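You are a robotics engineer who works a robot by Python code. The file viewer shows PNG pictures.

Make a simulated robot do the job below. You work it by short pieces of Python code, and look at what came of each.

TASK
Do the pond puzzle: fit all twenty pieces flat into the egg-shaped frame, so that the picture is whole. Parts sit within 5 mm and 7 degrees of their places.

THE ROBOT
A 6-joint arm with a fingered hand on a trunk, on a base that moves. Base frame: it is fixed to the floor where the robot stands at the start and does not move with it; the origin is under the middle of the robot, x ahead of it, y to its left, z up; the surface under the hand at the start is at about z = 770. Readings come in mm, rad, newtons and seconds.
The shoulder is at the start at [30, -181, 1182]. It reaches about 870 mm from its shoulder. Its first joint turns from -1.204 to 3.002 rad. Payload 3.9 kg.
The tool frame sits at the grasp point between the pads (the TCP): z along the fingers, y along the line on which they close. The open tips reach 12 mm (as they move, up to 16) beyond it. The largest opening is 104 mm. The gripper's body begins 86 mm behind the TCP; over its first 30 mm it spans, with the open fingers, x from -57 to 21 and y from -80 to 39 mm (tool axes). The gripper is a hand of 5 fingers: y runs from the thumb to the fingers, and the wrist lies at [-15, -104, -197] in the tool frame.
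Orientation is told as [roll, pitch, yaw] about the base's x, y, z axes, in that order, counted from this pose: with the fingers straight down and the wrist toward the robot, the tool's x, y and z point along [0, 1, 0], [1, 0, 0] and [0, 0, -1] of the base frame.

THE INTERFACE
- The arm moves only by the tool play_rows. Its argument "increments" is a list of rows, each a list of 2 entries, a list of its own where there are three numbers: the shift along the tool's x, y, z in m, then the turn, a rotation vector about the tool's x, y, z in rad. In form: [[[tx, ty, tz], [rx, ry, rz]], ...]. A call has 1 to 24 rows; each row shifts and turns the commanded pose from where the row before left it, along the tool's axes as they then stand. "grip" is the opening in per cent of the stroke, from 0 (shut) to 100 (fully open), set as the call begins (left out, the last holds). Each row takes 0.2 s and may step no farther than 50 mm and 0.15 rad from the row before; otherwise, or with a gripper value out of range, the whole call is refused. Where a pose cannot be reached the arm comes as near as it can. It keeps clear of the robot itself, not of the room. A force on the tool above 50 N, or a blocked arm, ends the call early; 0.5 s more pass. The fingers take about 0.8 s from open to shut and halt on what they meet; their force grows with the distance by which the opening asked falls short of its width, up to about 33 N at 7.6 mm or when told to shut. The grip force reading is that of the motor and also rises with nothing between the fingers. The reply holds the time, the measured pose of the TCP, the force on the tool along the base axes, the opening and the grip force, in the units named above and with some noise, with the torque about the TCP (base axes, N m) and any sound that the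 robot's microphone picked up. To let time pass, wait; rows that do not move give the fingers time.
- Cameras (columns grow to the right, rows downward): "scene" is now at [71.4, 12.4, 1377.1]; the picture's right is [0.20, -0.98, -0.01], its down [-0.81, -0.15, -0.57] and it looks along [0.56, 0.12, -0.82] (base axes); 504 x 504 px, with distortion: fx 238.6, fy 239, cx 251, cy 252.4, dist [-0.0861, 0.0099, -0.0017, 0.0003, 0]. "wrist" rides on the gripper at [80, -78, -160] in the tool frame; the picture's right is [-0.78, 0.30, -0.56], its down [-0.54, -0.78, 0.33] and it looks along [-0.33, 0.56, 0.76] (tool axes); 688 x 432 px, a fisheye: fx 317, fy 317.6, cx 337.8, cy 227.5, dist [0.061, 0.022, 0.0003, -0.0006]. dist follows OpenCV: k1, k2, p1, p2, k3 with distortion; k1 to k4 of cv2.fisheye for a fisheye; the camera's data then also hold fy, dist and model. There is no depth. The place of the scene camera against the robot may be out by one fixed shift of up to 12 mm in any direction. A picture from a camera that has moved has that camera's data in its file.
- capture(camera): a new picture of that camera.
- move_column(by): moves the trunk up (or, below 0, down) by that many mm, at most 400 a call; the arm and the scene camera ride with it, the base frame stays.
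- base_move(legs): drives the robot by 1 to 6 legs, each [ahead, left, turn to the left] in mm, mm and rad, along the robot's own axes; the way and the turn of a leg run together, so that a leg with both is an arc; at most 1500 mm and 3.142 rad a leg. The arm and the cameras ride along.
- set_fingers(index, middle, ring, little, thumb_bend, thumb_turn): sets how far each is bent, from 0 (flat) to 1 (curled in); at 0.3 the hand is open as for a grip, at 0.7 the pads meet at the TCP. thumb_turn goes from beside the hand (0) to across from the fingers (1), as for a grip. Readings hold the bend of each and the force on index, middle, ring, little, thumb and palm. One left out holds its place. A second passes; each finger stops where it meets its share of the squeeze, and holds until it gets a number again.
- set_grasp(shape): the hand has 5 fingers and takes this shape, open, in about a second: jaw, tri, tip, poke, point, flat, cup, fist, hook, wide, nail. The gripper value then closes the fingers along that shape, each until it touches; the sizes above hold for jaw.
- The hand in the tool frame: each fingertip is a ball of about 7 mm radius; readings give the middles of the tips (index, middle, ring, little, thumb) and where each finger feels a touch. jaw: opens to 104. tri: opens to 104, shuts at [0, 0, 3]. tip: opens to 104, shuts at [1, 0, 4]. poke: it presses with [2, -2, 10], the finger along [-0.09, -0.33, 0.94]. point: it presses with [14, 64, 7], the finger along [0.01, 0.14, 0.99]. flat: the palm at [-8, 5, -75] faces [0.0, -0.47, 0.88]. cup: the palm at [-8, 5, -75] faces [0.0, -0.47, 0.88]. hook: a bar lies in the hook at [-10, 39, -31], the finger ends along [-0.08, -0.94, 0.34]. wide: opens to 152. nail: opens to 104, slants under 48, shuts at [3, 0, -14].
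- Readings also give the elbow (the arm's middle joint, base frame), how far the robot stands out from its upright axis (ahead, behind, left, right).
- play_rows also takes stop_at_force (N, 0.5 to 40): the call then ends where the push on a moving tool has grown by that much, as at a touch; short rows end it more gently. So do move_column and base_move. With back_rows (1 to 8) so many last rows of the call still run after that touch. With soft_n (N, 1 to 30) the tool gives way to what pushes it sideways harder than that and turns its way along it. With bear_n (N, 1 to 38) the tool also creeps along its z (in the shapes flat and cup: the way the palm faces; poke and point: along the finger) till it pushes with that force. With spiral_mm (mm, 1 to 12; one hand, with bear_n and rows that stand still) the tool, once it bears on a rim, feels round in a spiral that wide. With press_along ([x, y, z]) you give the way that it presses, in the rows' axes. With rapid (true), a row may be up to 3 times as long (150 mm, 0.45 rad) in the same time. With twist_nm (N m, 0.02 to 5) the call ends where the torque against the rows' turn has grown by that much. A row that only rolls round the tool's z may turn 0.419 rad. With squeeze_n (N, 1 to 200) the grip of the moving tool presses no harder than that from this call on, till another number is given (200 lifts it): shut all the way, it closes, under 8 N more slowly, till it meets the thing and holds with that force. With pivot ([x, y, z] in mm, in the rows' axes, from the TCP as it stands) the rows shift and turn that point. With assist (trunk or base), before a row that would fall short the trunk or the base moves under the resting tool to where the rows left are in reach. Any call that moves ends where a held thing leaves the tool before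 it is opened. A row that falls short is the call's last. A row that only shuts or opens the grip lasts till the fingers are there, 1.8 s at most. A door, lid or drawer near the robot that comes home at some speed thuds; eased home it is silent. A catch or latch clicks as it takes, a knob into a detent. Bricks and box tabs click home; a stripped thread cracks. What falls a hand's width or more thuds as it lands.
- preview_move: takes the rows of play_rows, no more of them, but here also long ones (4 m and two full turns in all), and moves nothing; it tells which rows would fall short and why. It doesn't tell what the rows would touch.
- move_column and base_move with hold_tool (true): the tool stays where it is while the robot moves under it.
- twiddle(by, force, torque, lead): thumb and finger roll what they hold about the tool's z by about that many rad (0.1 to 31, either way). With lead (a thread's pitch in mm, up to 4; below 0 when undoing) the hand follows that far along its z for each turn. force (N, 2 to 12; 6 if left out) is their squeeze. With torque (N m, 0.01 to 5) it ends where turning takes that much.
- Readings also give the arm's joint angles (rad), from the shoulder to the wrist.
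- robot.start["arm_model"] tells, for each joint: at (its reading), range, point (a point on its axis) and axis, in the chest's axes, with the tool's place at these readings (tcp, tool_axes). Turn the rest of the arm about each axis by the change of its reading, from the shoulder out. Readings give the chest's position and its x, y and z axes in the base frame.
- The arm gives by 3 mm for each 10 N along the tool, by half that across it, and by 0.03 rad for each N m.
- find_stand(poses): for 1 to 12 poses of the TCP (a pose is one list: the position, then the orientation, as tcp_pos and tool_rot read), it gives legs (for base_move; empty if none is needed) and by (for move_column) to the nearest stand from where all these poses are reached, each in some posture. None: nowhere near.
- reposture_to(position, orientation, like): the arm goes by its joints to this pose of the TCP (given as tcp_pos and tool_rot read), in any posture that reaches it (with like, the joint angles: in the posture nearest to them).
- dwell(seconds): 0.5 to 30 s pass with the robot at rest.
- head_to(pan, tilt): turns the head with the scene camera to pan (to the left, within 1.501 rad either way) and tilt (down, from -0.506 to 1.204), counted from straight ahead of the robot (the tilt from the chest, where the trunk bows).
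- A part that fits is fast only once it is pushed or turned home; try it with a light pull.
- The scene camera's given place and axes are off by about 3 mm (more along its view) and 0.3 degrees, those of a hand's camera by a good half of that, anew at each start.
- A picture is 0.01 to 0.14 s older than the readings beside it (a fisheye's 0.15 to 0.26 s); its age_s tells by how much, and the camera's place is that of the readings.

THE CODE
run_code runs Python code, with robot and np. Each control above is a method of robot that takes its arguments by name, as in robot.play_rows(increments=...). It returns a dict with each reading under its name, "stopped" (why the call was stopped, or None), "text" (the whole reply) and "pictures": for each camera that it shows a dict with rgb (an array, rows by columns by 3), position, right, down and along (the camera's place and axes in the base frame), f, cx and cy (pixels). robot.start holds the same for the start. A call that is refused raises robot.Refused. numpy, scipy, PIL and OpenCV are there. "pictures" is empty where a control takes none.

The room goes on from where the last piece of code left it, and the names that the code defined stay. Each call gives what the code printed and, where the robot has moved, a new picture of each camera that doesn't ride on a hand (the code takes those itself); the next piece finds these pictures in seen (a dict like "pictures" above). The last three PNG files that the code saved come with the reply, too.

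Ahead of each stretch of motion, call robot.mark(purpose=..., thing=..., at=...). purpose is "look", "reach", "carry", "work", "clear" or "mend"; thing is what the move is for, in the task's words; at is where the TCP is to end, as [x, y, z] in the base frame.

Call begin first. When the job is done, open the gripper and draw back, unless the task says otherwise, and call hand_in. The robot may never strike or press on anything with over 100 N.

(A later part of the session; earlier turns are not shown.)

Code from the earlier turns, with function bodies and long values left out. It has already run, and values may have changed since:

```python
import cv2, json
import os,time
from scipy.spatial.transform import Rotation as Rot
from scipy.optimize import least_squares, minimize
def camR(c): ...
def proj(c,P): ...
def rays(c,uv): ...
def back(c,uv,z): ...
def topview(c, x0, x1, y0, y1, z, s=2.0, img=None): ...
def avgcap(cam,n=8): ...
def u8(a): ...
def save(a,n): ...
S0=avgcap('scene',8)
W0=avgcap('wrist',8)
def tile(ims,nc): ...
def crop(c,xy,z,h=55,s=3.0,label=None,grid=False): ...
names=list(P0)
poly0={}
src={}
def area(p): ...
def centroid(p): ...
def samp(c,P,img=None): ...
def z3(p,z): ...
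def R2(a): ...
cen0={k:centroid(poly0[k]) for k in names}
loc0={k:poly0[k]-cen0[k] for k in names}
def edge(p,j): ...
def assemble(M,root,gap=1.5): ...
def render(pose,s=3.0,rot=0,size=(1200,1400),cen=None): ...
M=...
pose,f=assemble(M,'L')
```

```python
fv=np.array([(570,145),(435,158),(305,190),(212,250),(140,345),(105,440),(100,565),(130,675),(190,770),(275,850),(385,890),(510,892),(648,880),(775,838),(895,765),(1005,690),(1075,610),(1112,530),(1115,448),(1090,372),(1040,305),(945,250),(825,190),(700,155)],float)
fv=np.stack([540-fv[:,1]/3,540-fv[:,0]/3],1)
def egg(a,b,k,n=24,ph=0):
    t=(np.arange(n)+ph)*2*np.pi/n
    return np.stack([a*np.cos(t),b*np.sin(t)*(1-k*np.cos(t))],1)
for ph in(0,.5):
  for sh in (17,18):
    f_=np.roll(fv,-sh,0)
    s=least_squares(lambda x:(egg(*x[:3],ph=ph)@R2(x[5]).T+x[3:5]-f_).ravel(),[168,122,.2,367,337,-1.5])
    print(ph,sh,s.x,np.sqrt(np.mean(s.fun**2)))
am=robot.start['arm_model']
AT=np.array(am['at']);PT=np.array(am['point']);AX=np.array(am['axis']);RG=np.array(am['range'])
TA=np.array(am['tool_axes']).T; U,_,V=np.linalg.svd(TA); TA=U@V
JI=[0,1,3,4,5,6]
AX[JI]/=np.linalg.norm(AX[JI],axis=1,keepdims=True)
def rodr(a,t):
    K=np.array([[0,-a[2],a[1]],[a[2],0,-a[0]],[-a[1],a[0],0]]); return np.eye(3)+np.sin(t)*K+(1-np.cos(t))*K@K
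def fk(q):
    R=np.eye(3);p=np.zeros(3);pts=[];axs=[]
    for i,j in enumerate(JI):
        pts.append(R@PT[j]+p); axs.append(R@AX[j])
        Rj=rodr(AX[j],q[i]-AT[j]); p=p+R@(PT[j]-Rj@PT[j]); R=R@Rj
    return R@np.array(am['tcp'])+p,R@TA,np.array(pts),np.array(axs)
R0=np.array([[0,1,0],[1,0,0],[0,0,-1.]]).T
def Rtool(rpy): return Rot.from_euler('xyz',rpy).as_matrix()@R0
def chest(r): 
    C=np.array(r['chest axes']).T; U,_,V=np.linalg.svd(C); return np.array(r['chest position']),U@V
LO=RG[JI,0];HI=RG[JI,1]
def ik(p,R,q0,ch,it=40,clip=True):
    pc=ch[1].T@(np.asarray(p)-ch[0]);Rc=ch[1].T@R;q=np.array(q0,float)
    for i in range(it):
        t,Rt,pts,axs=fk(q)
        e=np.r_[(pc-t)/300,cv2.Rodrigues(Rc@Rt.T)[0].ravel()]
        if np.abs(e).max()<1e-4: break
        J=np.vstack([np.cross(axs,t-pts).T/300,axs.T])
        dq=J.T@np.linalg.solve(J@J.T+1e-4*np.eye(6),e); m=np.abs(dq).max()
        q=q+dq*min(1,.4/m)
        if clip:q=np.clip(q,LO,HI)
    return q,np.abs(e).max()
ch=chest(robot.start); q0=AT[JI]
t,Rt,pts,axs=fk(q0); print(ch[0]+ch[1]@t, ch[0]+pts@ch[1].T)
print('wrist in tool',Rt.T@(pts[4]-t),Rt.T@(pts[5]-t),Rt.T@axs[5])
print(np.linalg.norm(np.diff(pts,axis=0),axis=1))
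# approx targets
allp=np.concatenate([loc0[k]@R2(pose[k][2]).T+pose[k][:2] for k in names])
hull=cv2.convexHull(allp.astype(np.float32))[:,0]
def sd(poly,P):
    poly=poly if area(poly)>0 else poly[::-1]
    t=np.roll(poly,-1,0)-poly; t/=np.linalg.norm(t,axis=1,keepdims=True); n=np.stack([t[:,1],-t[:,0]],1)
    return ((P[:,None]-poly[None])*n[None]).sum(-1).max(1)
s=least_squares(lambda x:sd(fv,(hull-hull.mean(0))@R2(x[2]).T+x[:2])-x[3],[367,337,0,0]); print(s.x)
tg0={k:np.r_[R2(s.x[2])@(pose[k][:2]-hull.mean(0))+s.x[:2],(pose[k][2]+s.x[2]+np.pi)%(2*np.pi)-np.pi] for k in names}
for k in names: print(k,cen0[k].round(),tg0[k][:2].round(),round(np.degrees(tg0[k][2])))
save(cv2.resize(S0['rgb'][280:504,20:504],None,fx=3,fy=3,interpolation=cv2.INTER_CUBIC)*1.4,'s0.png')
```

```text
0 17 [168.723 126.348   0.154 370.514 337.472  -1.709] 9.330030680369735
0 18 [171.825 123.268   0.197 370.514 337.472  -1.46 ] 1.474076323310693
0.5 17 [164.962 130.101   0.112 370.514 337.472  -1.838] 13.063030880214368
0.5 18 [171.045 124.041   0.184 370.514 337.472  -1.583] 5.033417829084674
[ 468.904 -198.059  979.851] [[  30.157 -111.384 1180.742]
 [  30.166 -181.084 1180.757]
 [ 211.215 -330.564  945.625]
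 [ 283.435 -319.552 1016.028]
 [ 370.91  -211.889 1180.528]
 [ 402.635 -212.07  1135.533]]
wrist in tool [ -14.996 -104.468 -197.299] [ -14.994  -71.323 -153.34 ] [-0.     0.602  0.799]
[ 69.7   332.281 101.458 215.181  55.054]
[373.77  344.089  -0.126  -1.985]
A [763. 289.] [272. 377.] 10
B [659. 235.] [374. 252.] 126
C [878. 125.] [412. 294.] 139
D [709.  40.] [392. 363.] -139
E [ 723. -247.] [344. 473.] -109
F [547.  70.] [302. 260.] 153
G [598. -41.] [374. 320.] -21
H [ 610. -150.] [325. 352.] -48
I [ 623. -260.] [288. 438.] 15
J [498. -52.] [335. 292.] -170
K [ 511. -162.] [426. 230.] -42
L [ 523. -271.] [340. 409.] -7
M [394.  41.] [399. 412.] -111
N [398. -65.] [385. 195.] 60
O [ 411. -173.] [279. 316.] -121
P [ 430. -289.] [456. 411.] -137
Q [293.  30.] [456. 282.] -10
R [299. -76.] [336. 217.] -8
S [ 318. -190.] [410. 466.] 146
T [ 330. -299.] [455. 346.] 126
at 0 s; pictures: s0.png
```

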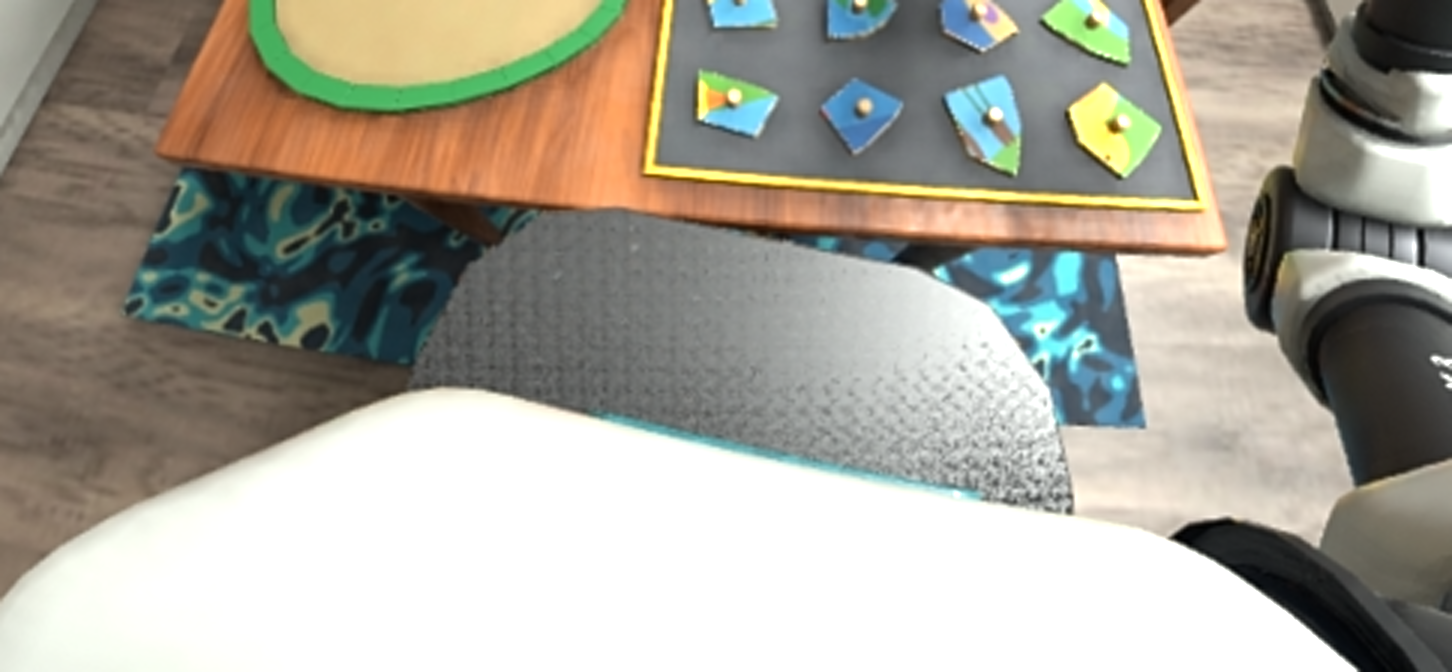

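```python
def yawrange(p,ch,qs,step=10,lim=(-200,260)):
    out={}
    q,e=ik(p,Rtool([0,0,0.3]),qs,ch,it=80,clip=False)
    for sgn in(1,-1):
        qq=q.copy()
        for y in range(20,lim[1] if sgn>0 else lim[0],sgn*step):
            qq,e=ik(p,Rtool([0,0,np.radians(y)]),qq,ch,clip=False,it=20)
            if e>1e-3: break
            out[y]=qq.copy()
    return dict(sorted(out.items()))
for p in [(400,-200,795),(400,50,795),(400,-500,795),(700,-200,795)]:
    o=yawrange(p,ch,q0,step=20)
    print(p)
    for y,q in o.items(): print('  ',y,q.round(2),'OK' if np.all(q>LO)&np.all(q<HI) else '')
def rows_to(p0,Ra,p1,Rb,n=1):
    rows=[];p=np.array(p0,float);R=Ra.copy();rv=Rot.from_matrix(Ra.T@Rb).as_rotvec()
    for i in range(n):
        rows.append([list(R.T@(np.array(p1)-p0)/n/1000),list(rv/n)]); R=R@Rot.from_rotvec(rv/n).as_matrix()
    return rows
st=robot.start
r=robot.preview_move(increments=rows_to(st['tcp_pos'],Rtool(st['tool_rot']),[400,-200,795],Rtool([0,0,0]))+[[[0,0,0],[0,0,-.3]]]*15)
print(r)
```

```text
(400, -200, 795)
   -180 [ 0.57  0.17  1.46 -3.01  2.6  -0.04] 
   -160 [ 0.53  0.07  1.62 -3.51  2.65 -0.67] 
   -140 [ 0.45 -0.05  1.79 -3.97  2.54 -1.27] 
   -120 [ 0.35 -0.16  1.93 -4.16  2.32 -1.67] 
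   -100 [ 0.24 -0.22  2.06 -4.18  2.1  -1.97] 
   -80 [ 0.14 -0.2   2.18 -4.05  1.92 -2.22] 
   -60 [ 0.07 -0.08  2.26 -3.78  1.81 -2.41] 
   -40 [ 0.02  0.13  2.29 -3.43  1.73 -2.52] 
   -20 [ 0.    0.36  2.26 -3.07  1.59 -2.63] 
   0 [-0.01  0.54  2.19 -2.74  1.4  -2.83] OK
   20 [ 0.    0.65  2.08 -2.43  1.25 -3.18] 
   40 [ 0.05  0.67  1.94 -2.16  1.25 -3.62] 
   60 [ 0.13  0.62  1.8  -2.    1.4  -4.03] 
   80 [ 0.25  0.55  1.66 -1.95  1.64 -4.39] 
   100 [ 0.36  0.47  1.53 -2.01  1.89 -4.71] 
   120 [ 0.46  0.39  1.43 -2.14  2.12 -5.03] 
   140 [ 0.53  0.31  1.37 -2.34  2.32 -5.39] 
   160 [ 0.57  0.24  1.38 -2.63  2.48 -5.81] 
   180 [ 0.57  0.17  1.46 -3.01  2.6  -6.32] 
   200 [ 0.53  0.07  1.62 -3.51  2.65 -6.96] 
   220 [ 0.45 -0.05  1.79 -3.97  2.54 -7.56] 
   240 [ 0.35 -0.16  1.93 -4.16  2.32 -7.95] 
(400, 50, 795)
   0 [-0.34 -1.04  2.14 -3.7   0.93 -3.76] 
   20 [-0.15 -0.7   2.13 -3.42  1.28 -3.87] 
   40 [ 0.   -0.46  2.05 -3.14  1.51 -3.99] 
   60 [ 0.13 -0.32  1.93 -2.9   1.66 -4.16] 
   80 [ 0.25 -0.26  1.78 -2.76  1.8  -4.39] 
   100 [ 0.36 -0.24  1.63 -2.7   1.95 -4.65] 
   120 [ 0.47 -0.26  1.47 -2.73  2.1  -4.94] 
   140 [ 0.55 -0.29  1.34 -2.85  2.24 -5.26] 
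   160 [ 0.62 -0.34  1.24 -3.05  2.35 -5.63] 
   180 [ 0.64 -0.41  1.21 -3.36  2.44 -6.06] 
   200 [ 0.62 -0.51  1.26 -3.77  2.47 -6.58] 
   220 [ 0.55 -0.64  1.35 -4.2   2.37 -7.1 ] 
   240 [ 0.42 -0.78  1.45 -4.52  2.14 -7.51] 
(400, -500, 795)
   20 [-0.38  1.36  1.36 -1.06  0.61 -4.15] 
   40 [-0.04  1.16  1.16 -1.25  1.07 -4.48] 
   60 [ 0.24  1.03  0.95 -1.46  1.45 -4.81] 
   80 [ 0.49  0.94  0.75 -1.72  1.74 -5.16] 
   100 [ 0.7   0.87  0.58 -2.04  1.95 -5.53] 
   120 [ 0.84  0.82  0.49 -2.35  2.06 -5.89] 
   140 [ 0.88  0.77  0.53 -2.6   2.15 -6.22] 
   160 [ 0.83  0.74  0.69 -2.78  2.22 -6.53] 
   180 [ 0.74  0.72  0.9  -2.92  2.26 -6.84] 
   200 [ 0.63  0.71  1.13 -3.02  2.25 -7.14] 
   220 [ 0.51  0.74  1.33 -3.06  2.19 -7.41] 
   240 [ 0.39  0.79  1.51 -3.02  2.07 -7.63] 
(700, -200, 795)
   -60 [ 1.11 -0.02  0.61 -3.72  1.33 -2.02] 
   -40 [ 0.94  0.04  0.89 -3.52  1.25 -2.44] 
   -20 [ 0.88  0.11  0.96 -3.25  1.14 -2.83] 
   0 [ 0.89  0.17  0.88 -2.94  1.06 -3.27] 
   20 [ 0.96  0.22  0.68 -2.65  1.02 -3.76] 
   40 [ 1.19  0.23  0.19 -2.42  0.98 -4.34] 
{'stopped': None, 'text': 'would fall short: row 2, 3, 4, 5, 6, 7, 8, 9, 10, 11, 12, 13, 14, 15, 16 (row 2: joint 6 at its end (1 is at the shoulder); short by 2.0 mm and 0.105 rad; the last pose is in reach with the trunk moved by 100.0 mm; with assist the robot looks for a place from which the rows are in reach)\nfingertips at the last pose, as now bent (base frame): [[395.0, -258.0, 790.0], [378.0, -256.0, 789.0], [361.0, -252.0, 793.0], [347.0, -247.0, 812.0], [413.0, -143.0, 791.0]]', 'would fall short': 'row 2, 3, 4, 5, 6, 7, 8, 9, 10, 11, 12, 13, 14, 15, 16 (row 2: joint 6 at its end (1 is at the shoulder); short by 2.0 mm and 0.105 rad; the last pose is in reach with the trunk moved by 100.0 mm; with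 assist the robot looks for a place from which the rows are in reach)', 'fingertips at the last pose, as now bent (base frame)': [[395.0, -258.0, 790.0], [378.0, -256.0, 789.0], [361.0, -252.0, 793.0], [347.0, -247.0, 812.0], [413.0, -143.0, 791.0]], 'pictures': {}}
at 0 s; pictures: scene
```

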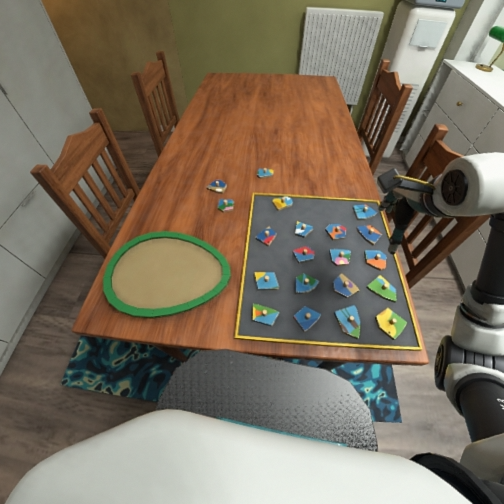

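```python
for n,uv,z in [('table NL',(72.5,331),770),('table NR',(428.5,362),770),('footL',(186,361),40),('footL2',(160,347),40),('footR',(325,366),40),('rugL',(61.5,386),0),('rugR',(401,422),0),('gray1',(220,350),770),('gray1',(220,350),900),('gray1',(220,350),300),('grayL',(157,408),300),('grayR',(377,448),300),('gray2',(325,369),300),('chairL top',(38,167),950),('chairL top2',(97,112),950),('chairR',(440,128),950),('cab',(0,340),0),('cab2',(60,262),0)]:
    print(n,back(S0,uv,z).round())
for k in ['Q','E','C','P']:
    d=tg0[k][2]
    r=robot.find_stand(poses=[[list(cen0[k])+[800],[0,0,0.2-d/2]],[list(tg0[k][:2])+[800],[0,0,0.2+d/2]]]) if False else None
    try:
        r=robot.find_stand(poses=[[*map(float,cen0[k]),800,0,0,float(0.2-d/2)],[*map(float,tg0[k][:2]),800,0,0,float(0.2+d/2)]])
        print(k,r['text'])
    except Exception as e: print(e)
save(cv2.resize(S0['rgb'],None,fx=2.6,fy=2.6,interpolation=cv2.INTER_CUBIC)*1.15,'s0.png')
```

```text
table NL [142. 522. 770.]
table NR [ 243. -390.  770.]
footL [227. 413.  40.]
footL2 [265. 579.  40.]
footR [ 343. -310.   40.]
rugL [ -57. 1058.    0.]
rugR [ 143. -712.    0.]
gray1 [184. 120. 770.]
gray1 [160.  97. 900.]
gray1 [271. 204. 300.]
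grayL [  0. 391. 300.]
grayR [  27. -456.  300.]
gray2 [ 278. -248.  300.]
chairL top [565. 837. 950.]
chairL top2 [944. 855. 950.]
chairR [1056. -517.  950.]
cab [  57. 1625.    0.]
cab2 [ 658. 1576.    0.]
Q legs: [[-75.0, 75.0, 0.0], [0.0, 0.0, 0.524]]
by: 0.0
E legs: None
by: None
C legs: None
by: None
P legs: None
by: None
at 0 s; pictures: scene, s0.png
```

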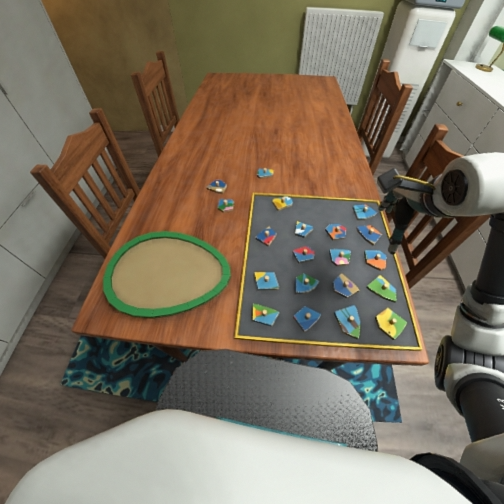

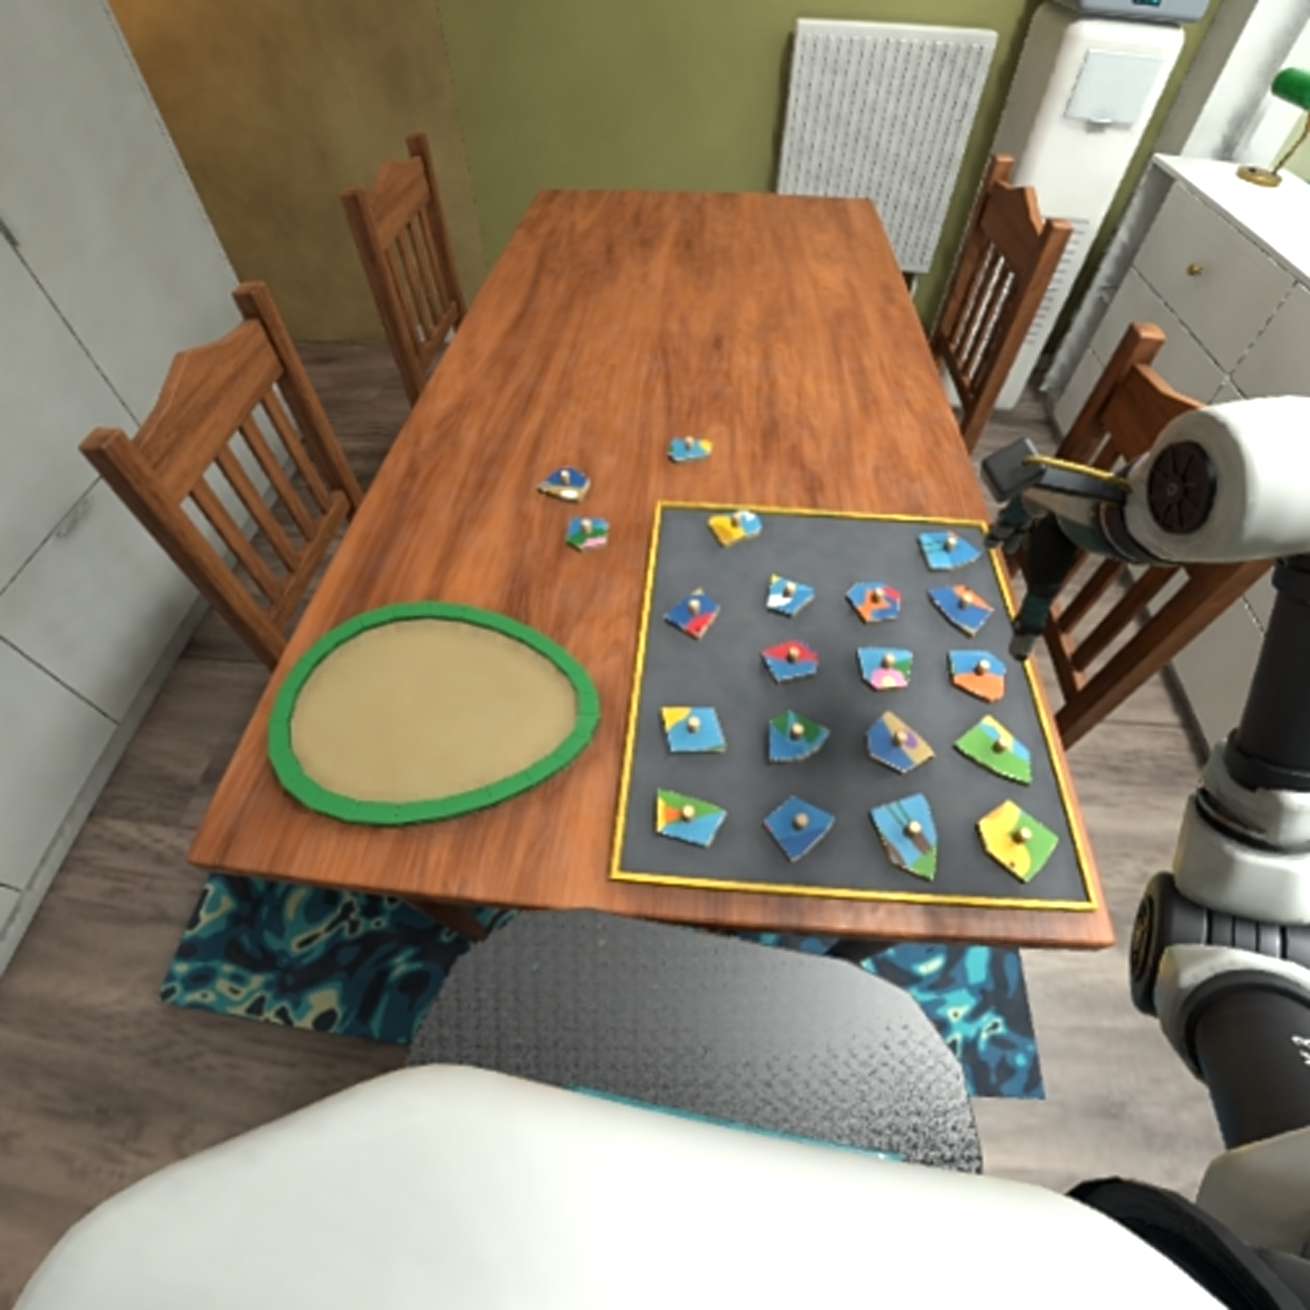

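```python
def fs(*ps):
    r=robot.find_stand(poses=[[float(v) for v in p] for p in ps]); return r['text'].replace('\n',' ')
for k in ['C','A','D','E','B']:
    for y in (-0.5,0,0.5):
        print(k,y,fs([*cen0[k],795,0,0,y]))
for k in ['S','N','A','T']:
    for y in (-1,0,1,1.8):
        print('tg',k,y,fs([*tg0[k][:2],795,0,0,y]))
for tgt in [(878,125),(763,289),(709,40),(800,-180),(850,-180),(900,-180),(950,-180)]:
    r=robot.preview_move(increments=rows_to(st['tcp_pos'],Rtool(st['tool_rot']),[*tgt,795],Rtool([0,0,0])))
    print(tgt,r.get('would fall short'))
```

```text
C -0.5 legs: [[0.0, 75.0, 0.0], [0.0, 0.0, 1.047]] by: -200.0
C 0 legs: [[0.0, 75.0, 0.0], [0.0, 0.0, 1.047]] by: -200.0
C 0.5 legs: [[0.0, 0.0, 1.047]] by: -200.0
A -0.5 legs: [[0.0, 75.0, 0.0], [0.0, 0.0, 1.047]] by: -200.0
A 0 legs: [[0.0, 75.0, 0.0], [0.0, 0.0, 1.047]] by: -200.0
A 0.5 legs: [[0.0, 0.0, 1.047]] by: -200.0
D -0.5 legs: [[0.0, 0.0, 0.262]] by: -200.0
D 0 legs: [[0.0, 0.0, 0.262]] by: -200.0
D 0.5 legs: [[0.0, 0.0, 0.262]] by: -200.0
E -0.5 legs: [] by: -200.0
E 0 legs: [] by: -200.0
E 0.5 legs: [[0.0, 0.0, 0.262]] by: -200.0
B -0.5 legs: [[0.0, 150.0, 0.0], [0.0, 0.0, 0.262]] by: -200.0
B 0 legs: [[0.0, 75.0, 0.0], [0.0, 0.0, 0.262]] by: -200.0
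B 0.5 legs: [[0.0, 150.0, 0.0], [0.0, 0.0, 0.262]] by: -100.0
tg S -1 legs: [[-150.0, 600.0, 0.0]] by: 0.0
tg S 0 legs: [[-150.0, 375.0, 0.0], [0.0, 0.0, 0.262]] by: 0.0
tg S 1 legs: [[-150.0, 375.0, 0.0], [0.0, 0.0, 0.262]] by: 0.0
tg S 1.8 legs: [[-75.0, 225.0, 0.0], [0.0, 0.0, 0.262]] by: -100.0
tg N -1 legs: [[-150.0, 225.0, 0.0], [0.0, 0.0, 0.262]] by: 0.0
tg N 0 legs: [[-150.0, 150.0, 0.0], [0.0, 0.0, 0.262]] by: 0.0
tg N 1 legs: [[-75.0, 75.0, 0.0], [0.0, 0.0, 0.262]] by: 0.0
tg N 1.8 legs: [[-75.0, 150.0, 0.0]] by: 0.0
tg A -1 legs: [[-225.0, 300.0, 0.0], [0.0, 0.0, 0.524]] by: 0.0
tg A 0 legs: [[-225.0, 225.0, 0.0], [0.0, 0.0, 0.524]] by: 0.0
tg A 1 legs: [[-225.0, 375.0, 0.0]] by: 0.0
tg A 1.8 legs: [[-150.0, 225.0, 0.0], [0.0, 0.0, 0.262]] by: 0.0
tg T -1 legs: [[-75.0, 225.0, 0.0], [0.0, 0.0, 0.524]] by: 0.0
tg T 0 legs: [[-75.0, 150.0, 0.0], [0.0, 0.0, 0.524]] by: 0.0
tg T 1 legs: [[-75.0, 300.0, 0.0]] by: 0.0
tg T 1.8 legs: [[0.0, 0.0, 0.524]] by: -100.0
(878, 125) row 1 (row 1: joint 4, 5, 6 at its end (1 is at the shoulder); short by 507.0 mm and 0.035 rad; no clear posture reaches the last pose from here; it does with the base 212.0 mm ahead and 212.0 to the left; with assist the robot looks for a place from which the rows are in reach)
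(763, 289) row 1 (row 1: joint 5 at its end (1 is at the shoulder); short by 606.0 mm and 0.035 rad; no clear posture reaches the last pose from here; it does with the base 0.0 mm ahead and 300.0 to the left and the trunk moved by -150.0; with assist the robot looks for a place from which the rows are in reach)
(709, 40) row 1 (row 1: joint 4, 6 at its end (1 is at the shoulder); short by 338.0 mm and 0.0 rad; another posture of the arm reaches the last pose; with assist the robot looks for a place from which the rows are in reach)
(800, -180) row 1 (row 1: joint 6 at its end (1 is at the shoulder); short by 321.0 mm and 0.0 rad; the last pose is in reach with the trunk moved by -200.0 mm; with assist the robot looks for a place from which the rows are in reach)
(850, -180) row 1 (row 1: joint 6 at its end (1 is at the shoulder); short by 366.0 mm and 0.017 rad; the last pose is in reach with the trunk moved by -250.0 mm; with assist the robot looks for a place from which the rows are in reach)
(900, -180) row 1 (row 1: joint 6 at its end (1 is at the shoulder); short by 412.0 mm and 0.017 rad; no clear posture reaches the last pose from here; it does with the base 200.0 mm ahead and 0.0 to the left; with assist the robot looks for a place from which the rows are in reach)
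(950, -180) row 1 (row 1: joint 6 at its end (1 is at the shoulder); short by 459.0 mm and 0.017 rad; no clear posture reaches the last pose from here; it does with the base 200.0 mm ahead and 0.0 to the left and the trunk moved by -150.0; with assist the robot looks for a place from which the rows are in reach)
at 0 s; pictures: scene
```

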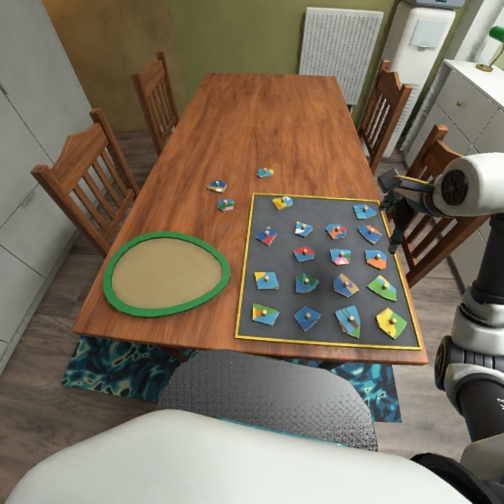

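```python
# vectorised IK
def rodrv(a,t):
    K=np.array([[0,-a[2],a[1]],[a[2],0,-a[0]],[-a[1],a[0],0]]); return np.eye(3)+np.sin(t)[:,None,None]*K+(1-np.cos(t))[:,None,None]*(K@K)
TCPM=np.array(am['tcp'],float)
def fkv(q):
    n=len(q);R=np.tile(np.eye(3),(n,1,1));p=np.zeros((n,3));pts=[];axs=[]
    for i,j in enumerate(JI):
        pts.append(R@PT[j]+p); axs.append(R@AX[j])
        Rj=rodrv(AX[j],q[:,i]-AT[j]); p=p+np.einsum('nij,nj->ni',R,PT[j]-Rj@PT[j]); R=R@Rj
    return R@TCPM+p,R@TA,np.stack(pts,1),np.stack(axs,1)
def ikv(pc,Rc,q,it=15):
    q=q.copy()
    for i in range(it):
        t,Rt,pts,axs=fkv(q)
        e=np.concatenate([(pc-t)/300,Rot.from_matrix(Rc@Rt.transpose(0,2,1)).as_rotvec()],1)
        J=np.concatenate([np.cross(axs,t[:,None]-pts)/300,axs],2).transpose(0,2,1)
        dq=np.einsum('nji,nj->ni',J,np.linalg.solve(J@J.transpose(0,2,1)+1e-4*np.eye(6),e[...,None])[...,0])
        q+=dq*np.minimum(1,.4/np.maximum(np.abs(dq).max(1),1e-9))[:,None]
    return q,np.abs(e).max(1)
qf=np.array([0.1,0.4,2.0,0.3,-1.4,0.2])
def ranges(P,ch,mg=0.06,yaws=np.arange(-150,211,10)):
    P=np.array(P,float);n=len(P);pc=(P-ch[0])@ch[1]
    ok=np.zeros((n,len(yaws)),bool);Q=np.zeros((n,len(yaws),6))
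    for j,y in enumerate(yaws):
        Rc=np.tile(ch[1].T@Rtool([0,0,np.radians(y)]),(n,1,1))
        q0_=np.tile(qf,(n,1)); q0_[:,5]=-np.radians(y)*1.0+0.3
        q,e=ikv(pc,Rc,q0_,25)
        ok[:,j]=(e<1e-3)&np.all(q>LO+mg,1)&np.all(q<HI-mg,1)&(q[:,4]<0)&(q[:,2]>.3); Q[:,j]=q
    return ok,Q,yaws
def runs(o,yaws):
    s='';i=0
    best=(0,0,0)
    while i<len(o):
        if o[i]:
            j=i
            while j+1<len(o) and o[j+1]: j+=1
            if j-i+1>best[0]: best=(j-i+1,yaws[i],yaws[j])
            i=j
        i+=1
    return '%4d..%4d'%best[1:] if best[0] else '     -    '
xs=[250,325,400,475,550,625,700];ys=[200,100,0,-100,-200,-300,-400,-500,-600,-700]
for dz in(100,0,-100):
    ch2=(ch[0]+[0,0,dz],ch[1])
    ok,Q,yaws=ranges([(x,y,795) for x in xs for y in ys],ch2)
    print('dz',dz,ys)
    for i,x in enumerate(xs): print(x,' | '.join(runs(ok[i*len(ys)+j],yaws) for j in range(len(ys))))
```

```text
dz 100 [200, 100, 0, -100, -200, -300, -400, -500, -600, -700]
250      -     |      -     |      -     |   50..  90 |  -10.. 110 | -110.. 120 | -110.. -10 | -120.. -50 | -150..-100 |  -70.. -40
325      -     |      -     |      -     |   40..  90 |  -20.. 100 | -110.. 110 | -110.. 110 | -130.. 110 | -150.. -10 | -130.. -50
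400      -     |      -     |      -     |   30.. 100 |  -40.. 100 | -120.. 100 | -120.. 110 | -150..  90 | -140..  40 | -100.. -10
475      -     |      -     |   80.. 150 |   20.. 110 | -120.. 110 | -130.. 110 | -150.. 100 | -130..  50 | -110..  10 |      -    
550      -     |      -     |   50.. 100 |    0.. 110 | -110.. 100 | -120..  80 | -110..  60 |  -90..  20 |  -60.. -20 |      -    
625      -     |      -     |   30..  60 |  -60..  70 |  -70..  60 |  -80..  50 |  -70..  20 |  -30.. -30 |      -     |      -    
700      -     |      -     |      -     |      -     |  -10..   0 |      -     |      -     |      -     |      -     |      -    
dz 0 [200, 100, 0, -100, -200, -300, -400, -500, -600, -700]
250      -     |      -     |      -     |      -     |  100.. 110 | -100.. -60 |  120.. 140 |  120.. 140 |   80..  90 | -150..-130
325      -     |      -     |      -     |   60..  60 |   50.. 100 |  -90..  10 |  -80.. -40 |   70.. 110 |   40..  70 | -150.. -90
400      -     |      -     |      -     |   40..  60 |  -10..  90 |  -90.. 100 |  -90..  10 | -100.. -40 | -130.. -50 | -130..  10
475      -     |      -     |      -     |   30..  80 |  -40..  80 | -100..  90 | -100..  90 | -120..  80 | -130..  30 |  -90.. -10
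550      -     |      -     |   70.. 130 |   10.. 100 | -110..  90 | -110.. 100 | -130..  80 | -120..  50 |  -90..  10 |      -    
625      -     |      -     |   50..  90 |  -10..  90 |  -90..  80 | -100..  70 |  -90..  40 |  -80..  10 |      -     |      -    
700      -     |      -     |   20..  40 |  -40..  50 |  -50..  40 |  -50..  30 |  -40..   0 |      -     |      -     |      -    
dz -100 [200, 100, 0, -100, -200, -300, -400, -500, -600, -700]
250      -     |      -     |      -     |      -     |      -     |  130.. 140 |  160.. 160 |      -     |  120.. 150 |      -    
325      -     |      -     |      -     |      -     |   90.. 100 |  100.. 110 |  110.. 120 |  100.. 110 | -120..-120 | -140..-120
400      -     |      -     |      -     |      -     |  -10..  80 |  -60..  10 |   70..  90 |   70..  80 | -100.. -80 | -140.. -70
475      -     |      -     |      -     |      -     |  -20..  60 |  -70..  80 |  -70..  80 |  -80..  70 | -140..  50 | -110..   0
550      -     |      -     |      -     |   20..  60 |  -80..  70 |  -90..  70 |  -90..  70 | -130..  60 | -110..  20 |  -60.. -40
625      -     |      -     |   50.. 100 |    0.. 100 | -110.. 100 | -110..  80 | -110..  60 |  -90..  20 |  -60.. -20 |      -    
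700      -     |      -     |   30..  60 |  -50..  60 |  -70..  50 |  -70..  40 |  -60..  20 |      -     |      -     |      -
at 0 s; pictures: none, as the robot has not moved
```

```python
rng=np.random.default_rng(0)
def allsol(p,yaw,ch,n=200):
    pc=np.tile((np.array(p)-ch[0])@ch[1],(n,1));Rc=np.tile(ch[1].T@Rtool([0,0,yaw]),(n,1,1))
    q,e=ikv(pc,Rc,rng.uniform(LO,HI,(n,6)),50)
    q=(q-(LO+HI)/2+np.pi)%(2*np.pi)-np.pi+(LO+HI)/2
    q=q[(e<1e-3)]
    u=[]
    for x in q:
        if all(np.abs(x-v).max()>.05 for v in u): u.append(x)
    return u
for p,y in [((450,-300,795),0),((450,0,795),0.5),((450,150,795),1.0),((500,150,795),0)]:
    print(p,y)
    for q in allsol(p,y,ch):
        if q[4]<0 and q[2]>0: print('  ',q.round(2),np.all(q>LO)&np.all(q<HI),(ch[0]+ch[1]@fk(q)[2][2]).round())
```

```text
(450, -300, 795) 0
   [ 0.07  0.36  2.09  0.29 -1.41  0.18] True [  58. -298.  871.]
   [-1.01  2.27  1.98 -0.24 -0.52  2.49] True [ 232. -435. 1254.]
(450, 0, 795) 0.5
   [ 0.16 -0.74  1.91 -0.36 -1.4  -0.7 ] False [ 80.  41. 939.]
   [-1.03  3.42  1.88 -0.48 -0.56 -2.85] False [ 328.  -91. 1297.]
(450, 150, 795) 1.0
   [ 0.27 -0.91  1.55 -0.37 -1.39 -0.99] False [ 99.  79. 986.]
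   [-1.04  3.83  1.43 -1.24 -0.47 -2.06] False [ 274.   28. 1266.]
(500, 150, 795) 0
   [ 0.26 -0.96  1.25 -1.14 -0.94  0.33] False [  94.   91. 1000.]
   [-1.02  3.95  1.6   0.71 -0.19 -3.05] False [ 248.   58. 1259.]
at 0 s; pictures: none, as the robot has not moved
```

```python
t0=time.time()
gx=np.arange(-100,776,35.);gy=np.arange(-880,130,35.);yaws=np.arange(-200,161,15)
G=np.array([(x,y,800) for x in gx for y in gy])
TAB={}
for dz in(-100,0,80,160):
    ch2=(ch[0]+[4.6,0.5,dz],ch[1])
    ok,Q,_=ranges(G,ch2,mg=0.05,yaws=yaws)
    TAB[dz]=ok.reshape(len(gx),len(gy),-1)
    print(dz,time.time()-t0)
    if time.time()-t0>200: break
```

```text
-100 2.8712668418884277
0 5.602185010910034
80 8.309481620788574
160 11.159174680709839
at 0 s; pictures: none, as the robot has not moved
```

```python
from scipy.ndimage import map_coordinates
ut=np.array([np.cos(.11),np.sin(.11)]); edge0=np.array([142,522.])
legs=np.array([[236,447.],[318,-296.]])
def clear_ok(b,h):
    if (edge0-b)@ut<210: return False
    for l in legs:
        q=(l-b)@R2(h); d=np.linalg.norm(np.maximum(np.abs(q)-200,0))-95
        if d<55 or np.linalg.norm(q)<370: return False
    return True
YW=np.arange(-180,220,5.)
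def feas(b,h,dz,p,yw):
    q=(np.array(p[:2])-b)@R2(h)
    c=np.stack([np.full(len(yw),(q[0]-gx[0])/35),np.full(len(yw),(q[1]-gy[0])/35),(yw-np.degrees(h)-yaws[0])/15])
    return map_coordinates(TABF[dz],c,order=1,cval=0)>0.7
TABF={k:v.astype(float) for k,v in TAB.items()}
res=[]
for dz in TAB:
  for h in np.arange(0,1.7,.15):
    for bx in range(-350,50,40):
      for by in range(-100,600,40):
        b=np.array([bx,by],float)
        if not clear_ok(b,h): continue
        s='';pk='';pl=''
        for k in names:
            a=feas(b,h,dz,cen0[k],YW); d=np.degrees(tg0[k][2])
            c=feas(b,h,dz,tg0[k],YW+d)|feas(b,h,dz,tg0[k],YW+d-np.sign(d)*360)
            if (a&c).sum()>=1: s+=k
            if a.sum()>3: pk+=k
            if feas(b,h,dz,tg0[k],YW).sum()>3: pl+=k
        res.append((len(s),dz,round(h,2),bx,by,s,pk,pl))
res.sort(reverse=True)
for r in res[:25]: print(r)
print(set(''.join(r[5] for r in res)))
for k in names:
    c=[r for r in res if k in r[5]]
    print(k,len(c),c[:1])
```

```text
(15, 160, np.float64(1.05), -30, -60, 'BFGHJKLMNOPQRST', 'BDEFGHIJKLMNOPQRS', 'ABCDFGHIJKLMNOPQRT')
(14, 160, np.float64(1.05), -30, -20, 'BFGHJKLMNOPQRS', 'BDEFGHIJKLMNOPQRS', 'ABCDEFGHIJKLMNOPQRST')
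(14, 160, np.float64(0.9), -30, 20, 'BFGHJKLMNOPQRS', 'BDEFGHIJKLMNOPQRS', 'ABCDEFGHIJKLMNOPQRST')
(14, 160, np.float64(0.9), -110, 180, 'BFGHJKLMNOPQRS', 'BFGHJKLMNPQR', 'ABCDEFGHIJKLMNOPQRST')
(13, 160, np.float64(1.2), -30, -60, 'BFGHJKLMNOQRS', 'BDEFGHJKLMNOQRS', 'ABCDEFGHIJKLMNOPQRST')
(13, 160, np.float64(1.2), -70, -20, 'BFGHJKMNOPQRS', 'BDFGHJKMNOPQR', 'ABCDEFGHIJKLMNOPQRST')
(13, 160, np.float64(1.05), -30, 20, 'BDFGHJKMNOQRS', 'BDEFGHIJKMNOQRS', 'ABCDEFGHIJKLMNOPQRST')
(13, 160, np.float64(1.05), -70, 20, 'BFGHJKMNOPQRS', 'BDFGHIJKMNOQR', 'ABCDEFGHIJKLMNOPQRST')
(13, 160, np.float64(1.05), -70, -100, 'FGHIJKLMNOQRT', 'FGHIJKLMNOPQRST', 'ABCDFGHIJKLMNOQRT')
(13, 160, np.float64(1.05), -110, 100, 'BFGHIJKMNOPQR', 'BDFGHJKMNOPQR', 'ABCDEFGHIJKLMNOPQRST')
(13, 160, np.float64(0.9), -30, 60, 'BDFGHJKMNPQRS', 'BDFGHIJKLMNOPQRS', 'ABCDEFGHIJKLMNOPQRST')
(13, 160, np.float64(0.9), -30, -20, 'BFGJKLMNOPQRT', 'BDEFGHIJKLMNOPQRS', 'ABCDEFGHIJKLMNOPQRT')
(13, 160, np.float64(0.9), -70, 140, 'BDFGHJKLMNOQR', 'BDFGHIJKMNOQR', 'ABCDEFGHIJKLMNOPQRST')
(13, 160, np.float64(0.9), -70, 60, 'BFGJKLMNOPQRS', 'BDFGHIJKLMNOPQRS', 'ABCDEFGHIJKLMNOPQRST')
(13, 160, np.float64(0.9), -110, 140, 'BFGHJKLMNOQRS', 'BFGHJKLMNOQRS', 'ABCDEFGHIJKLMNOPQRST')
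(13, 160, np.float64(0.75), -30, 140, 'BDFGJKMNPQRST', 'BDFGHIJKLMNOQR', 'ABCDEFGHIJKLMNOPQRST')
(13, 160, np.float64(0.75), -150, 100, 'FGHJKLMNOQRST', 'FGHJKLMNOPQRST', 'ABCDEFGHIJKLMNOPQRT')
(12, 160, np.float64(1.05), -30, 100, 'BDFGHJKLMNQR', 'BDFGHIJKLMNQR', 'ABCDEFGHIJKLMNOPQRST')
(12, 160, np.float64(1.05), -70, 100, 'BDFGHIJMNOQR', 'BDFGHIJKLMNOQR', 'ABCDEFGHIJKLMNOPQRST')
(12, 160, np.float64(1.05), -70, -20, 'FGHJKMNOPQRS', 'DFGHIJKLMNOPQRS', 'ABCDEFGHIJKLMNOPQRST')
(12, 160, np.float64(1.05), -70, -60, 'FGHJKLMNOPQR', 'FGHIJKLMNOPQRS', 'ABCDFGHIJKLMNOPQRT')
(12, 160, np.float64(1.05), -110, 20, 'FGHIJKMNOQRS', 'FGHIJKMNOQRS', 'ABCDEFGHIJKLMNOPQRST')
(12, 160, np.float64(1.05), -110, -20, 'FGHIJKMNOQRS', 'FGHIJKLMNOPQRS', 'ABCDEFGHIJKLMNOQRST')
(12, 160, np.float64(0.9), -30, 100, 'BDFGJKMNOPQR', 'BDFGHIJKMNOQR', 'ABCDEFGHIJKLMNOPQRST')
(12, 160, np.float64(0.9), -70, 180, 'BFGHJLMNOPQR', 'BDFGHJKMNOPQR', 'ABCDEFGHIJKLMNOPQRST')
{'T', 'K', 'N', 'C', 'L', 'J', 'O', 'S', 'E', 'G', 'D', 'I', 'Q', 'M', 'F', 'P', 'R', 'B', 'H', 'A'}
A 58 [(6, 160, np.float64(1.5), -30, 60, 'ABDFMQ', 'ABDFMQ', 'ABCDEFGHIJKLMNOPQRST')]
B 598 [(15, 160, np.float64(1.05), -30, -60, 'BFGHJKLMNOPQRST', 'BDEFGHIJKLMNOPQRS', 'ABCDFGHIJKLMNOPQRT')]
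C 1 [(3, -100, np.float64(1.35), -30, -20, 'ACD', 'AB', 'ACDEFGHIJLMOPQRST')]
D 167 [(13, 160, np.float64(1.05), -30, 20, 'BDFGHJKMNOQRS', 'BDEFGHIJKMNOQRS', 'ABCDEFGHIJKLMNOPQRST')]
E 6 [(8, 80, np.float64(1.05), -30, 60, 'BDEFGMNQ', 'ABDEFGMQR', 'ABCDEFGHIJKLMNOPQRST')]
F 1358 [(15, 160, np.float64(1.05), -30, -60, 'BFGHJKLMNOPQRST', 'BDEFGHIJKLMNOPQRS', 'ABCDFGHIJKLMNOPQRT')]
G 751 [(15, 160, np.float64(1.05), -30, -60, 'BFGHJKLMNOPQRST', 'BDEFGHIJKLMNOPQRS', 'ABCDFGHIJKLMNOPQRT')]
H 161 [(15, 160, np.float64(1.05), -30, -60, 'BFGHJKLMNOPQRST', 'BDEFGHIJKLMNOPQRS', 'ABCDFGHIJKLMNOPQRT')]
I 37 [(13, 160, np.float64(1.05), -70, -100, 'FGHIJKLMNOQRT', 'FGHIJKLMNOPQRST', 'ABCDFGHIJKLMNOQRT')]
J 1061 [(15, 160, np.float64(1.05), -30, -60, 'BFGHJKLMNOPQRST', 'BDEFGHIJKLMNOPQRS', 'ABCDFGHIJKLMNOPQRT')]
K 908 [(15, 160, np.float64(1.05), -30, -60, 'BFGHJKLMNOPQRST', 'BDEFGHIJKLMNOPQRS', 'ABCDFGHIJKLMNOPQRT')]
L 105 [(15, 160, np.float64(1.05), -30, -60, 'BFGHJKLMNOPQRST', 'BDEFGHIJKLMNOPQRS', 'ABCDFGHIJKLMNOPQRT')]
M 1030 [(15, 160, np.float64(1.05), -30, -60, 'BFGHJKLMNOPQRST', 'BDEFGHIJKLMNOPQRS', 'ABCDFGHIJKLMNOPQRT')]
N 2205 [(15, 160, np.float64(1.05), -30, -60, 'BFGHJKLMNOPQRST', 'BDEFGHIJKLMNOPQRS', 'ABCDFGHIJKLMNOPQRT')]
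O 467 [(15, 160, np.float64(1.05), -30, -60, 'BFGHJKLMNOPQRST', 'BDEFGHIJKLMNOPQRS', 'ABCDFGHIJKLMNOPQRT')]
P 113 [(15, 160, np.float64(1.05), -30, -60, 'BFGHJKLMNOPQRST', 'BDEFGHIJKLMNOPQRS', 'ABCDFGHIJKLMNOPQRT')]
Q 1653 [(15, 160, np.float64(1.05), -30, -60, 'BFGHJKLMNOPQRST', 'BDEFGHIJKLMNOPQRS', 'ABCDFGHIJKLMNOPQRT')]
R 2008 [(15, 160, np.float64(1.05), -30, -60, 'BFGHJKLMNOPQRST', 'BDEFGHIJKLMNOPQRS', 'ABCDFGHIJKLMNOPQRT')]
S 379 [(15, 160, np.float64(1.05), -30, -60, 'BFGHJKLMNOPQRST', 'BDEFGHIJKLMNOPQRS', 'ABCDFGHIJKLMNOPQRT')]
T 366 [(15, 160, np.float64(1.05), -30, -60, 'BFGHJKLMNOPQRST', 'BDEFGHIJKLMNOPQRS', 'ABCDFGHIJKLMNOPQRT')]
at 0 s; pictures: none, as the robot has not moved
```

```python
LOG=[]
def log(r,tag=''):
    if r.get('tcp_pos') is not None:
        LOG.append({k:v for k,v in r.items() if k not in('pictures','text')}); LOG[-1]['tag']=tag
    return r
log(robot.start)
def brief(r): print({k:r.get(k) for k in('stopped','time','tcp_pos','tool_rot','contact_force','opening','joint angles','robot x, y, heading')})
robot.mark(purpose='reach',thing='puzzle piece with the lily pad',at=[391,-60,860])
r=log(robot.base_move(legs=[[-35,0,0.1],[-5,0,0.4]])); print(r['text'])
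S1=avgcap('scene',3); W1=avgcap('wrist',6)
save(cv2.resize(W1['rgb'],None,fx=2,fy=2,interpolation=cv2.INTER_CUBIC),'w0.png')
```

```text
time: 2.7
tcp_pos: [446.6, 36.8, 995.3]
tool_rot: [-0.014, 0.011, 0.508]
contact_force: [-0.1, -0.9, 0.1]
moment: [-0.01, -0.03, 0.02]
opening: 103.5
grip_force: 0.1
shape: jaw
bend: [0.3, 0.3, 0.3, 0.3, 0.3, 0.97]
finger forces: [0.0, 0.1, 0.0, 0.1, 0.0, 0.0]
fingertips: [[5.7, 58.7, 3.3], [-10.9, 58.7, 4.1], [-27.8, 59.5, -0.6], [-44.0, 57.4, -18.9], [0.4, -58.8, 2.3]]
joint angles: [0.607, 0.602, 0.0, 2.128, -2.484, 1.93, -2.817]
elbow: [307.9, -232.3, 961.5]
trunk travel left (down, up): [-288.0, 169.0]
robot x, y, heading: [-44.2, -0.7, 0.5]
stands out: [522.0, 313.0, 297.0, 424.0]
chest position: [-72.1, 6.0, 1186.8]
chest axes: [[0.8769, 0.4763, -0.0645], [-0.4783, 0.878, -0.0199], [0.0472, 0.0483, 0.9977]]
head pan, tilt: [0.197, 0.913]
at 3 s; pictures: scene, w0.png
```

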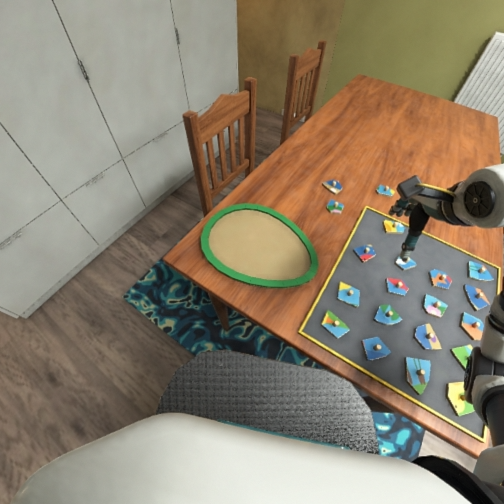

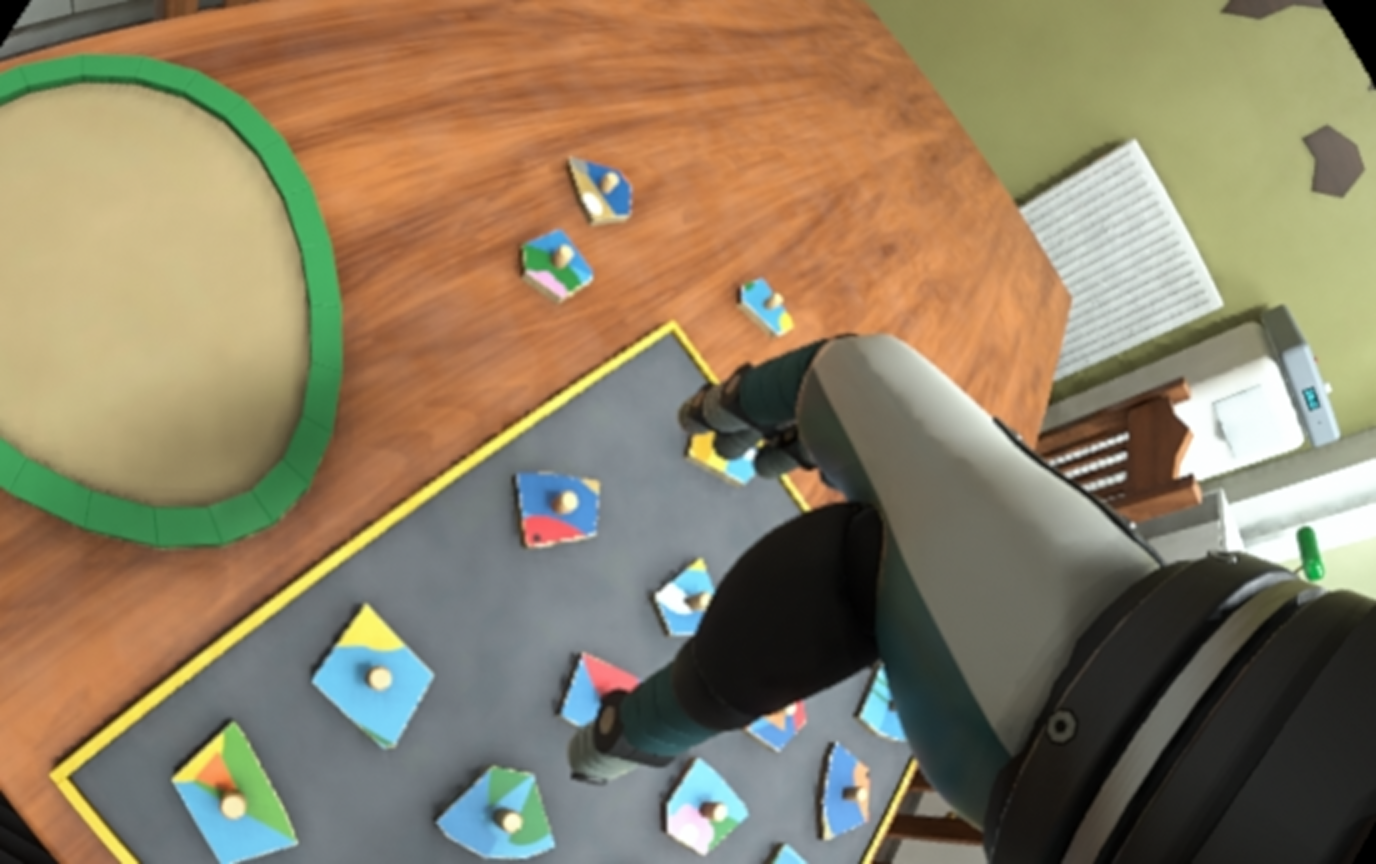

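```python
for L in LOG:
    c=chest(L); q=np.array(L['joint angles'])[JI]; t,Rt,pts,axs=fk(q)
    print(c[0]+c[1]@t-L['tcp_pos'], Rot.from_matrix(c[1]@Rt@Rtool(L['tool_rot']).T).as_rotvec(), c[0]+c[1]@pts[2]-L['elbow'])
    print('  chest-frame tcp',c[1].T@(L['tcp_pos']-c[0]),t, 'base-rel chest',(c[0][:2]-L['robot x, y, heading'][:2])@R2(L['robot x, y, heading'][2]))
r=robot.capture(camera='wrist'); print(r['text'])
a=topview(W0,220,900,-400,560,778,1.4);b=topview(W1,220,900,-400,560,778,1.4)
save(a*.5+b*.5,'tw.png')
a=topview(S0,220,900,-400,560,778,1.4);b=topview(S1,220,900,-400,560,778,1.4)
save(a*.5+b*.5,'ts.png')
```

```text
[ 24.468   2.156 -16.077] [-0.005  0.025  0.   ] [ 1.872 -1.676 -3.06 ]
  chest-frame tcp [ 492.592 -197.898 -165.728] [ 517.856 -195.785 -180.53 ] base-rel chest [-34.402  -2.366]
[ 18.637  13.272 -13.379] [-0.014  0.019  0.   ] [-0.681 22.835  3.716]
  chest-frame tcp [ 481.885 -217.25  -165.105] [ 505.413 -214.246 -176.933] base-rel chest [-21.272  19.256]
taken
at 3 s; pictures: tw.png, ts.png
```

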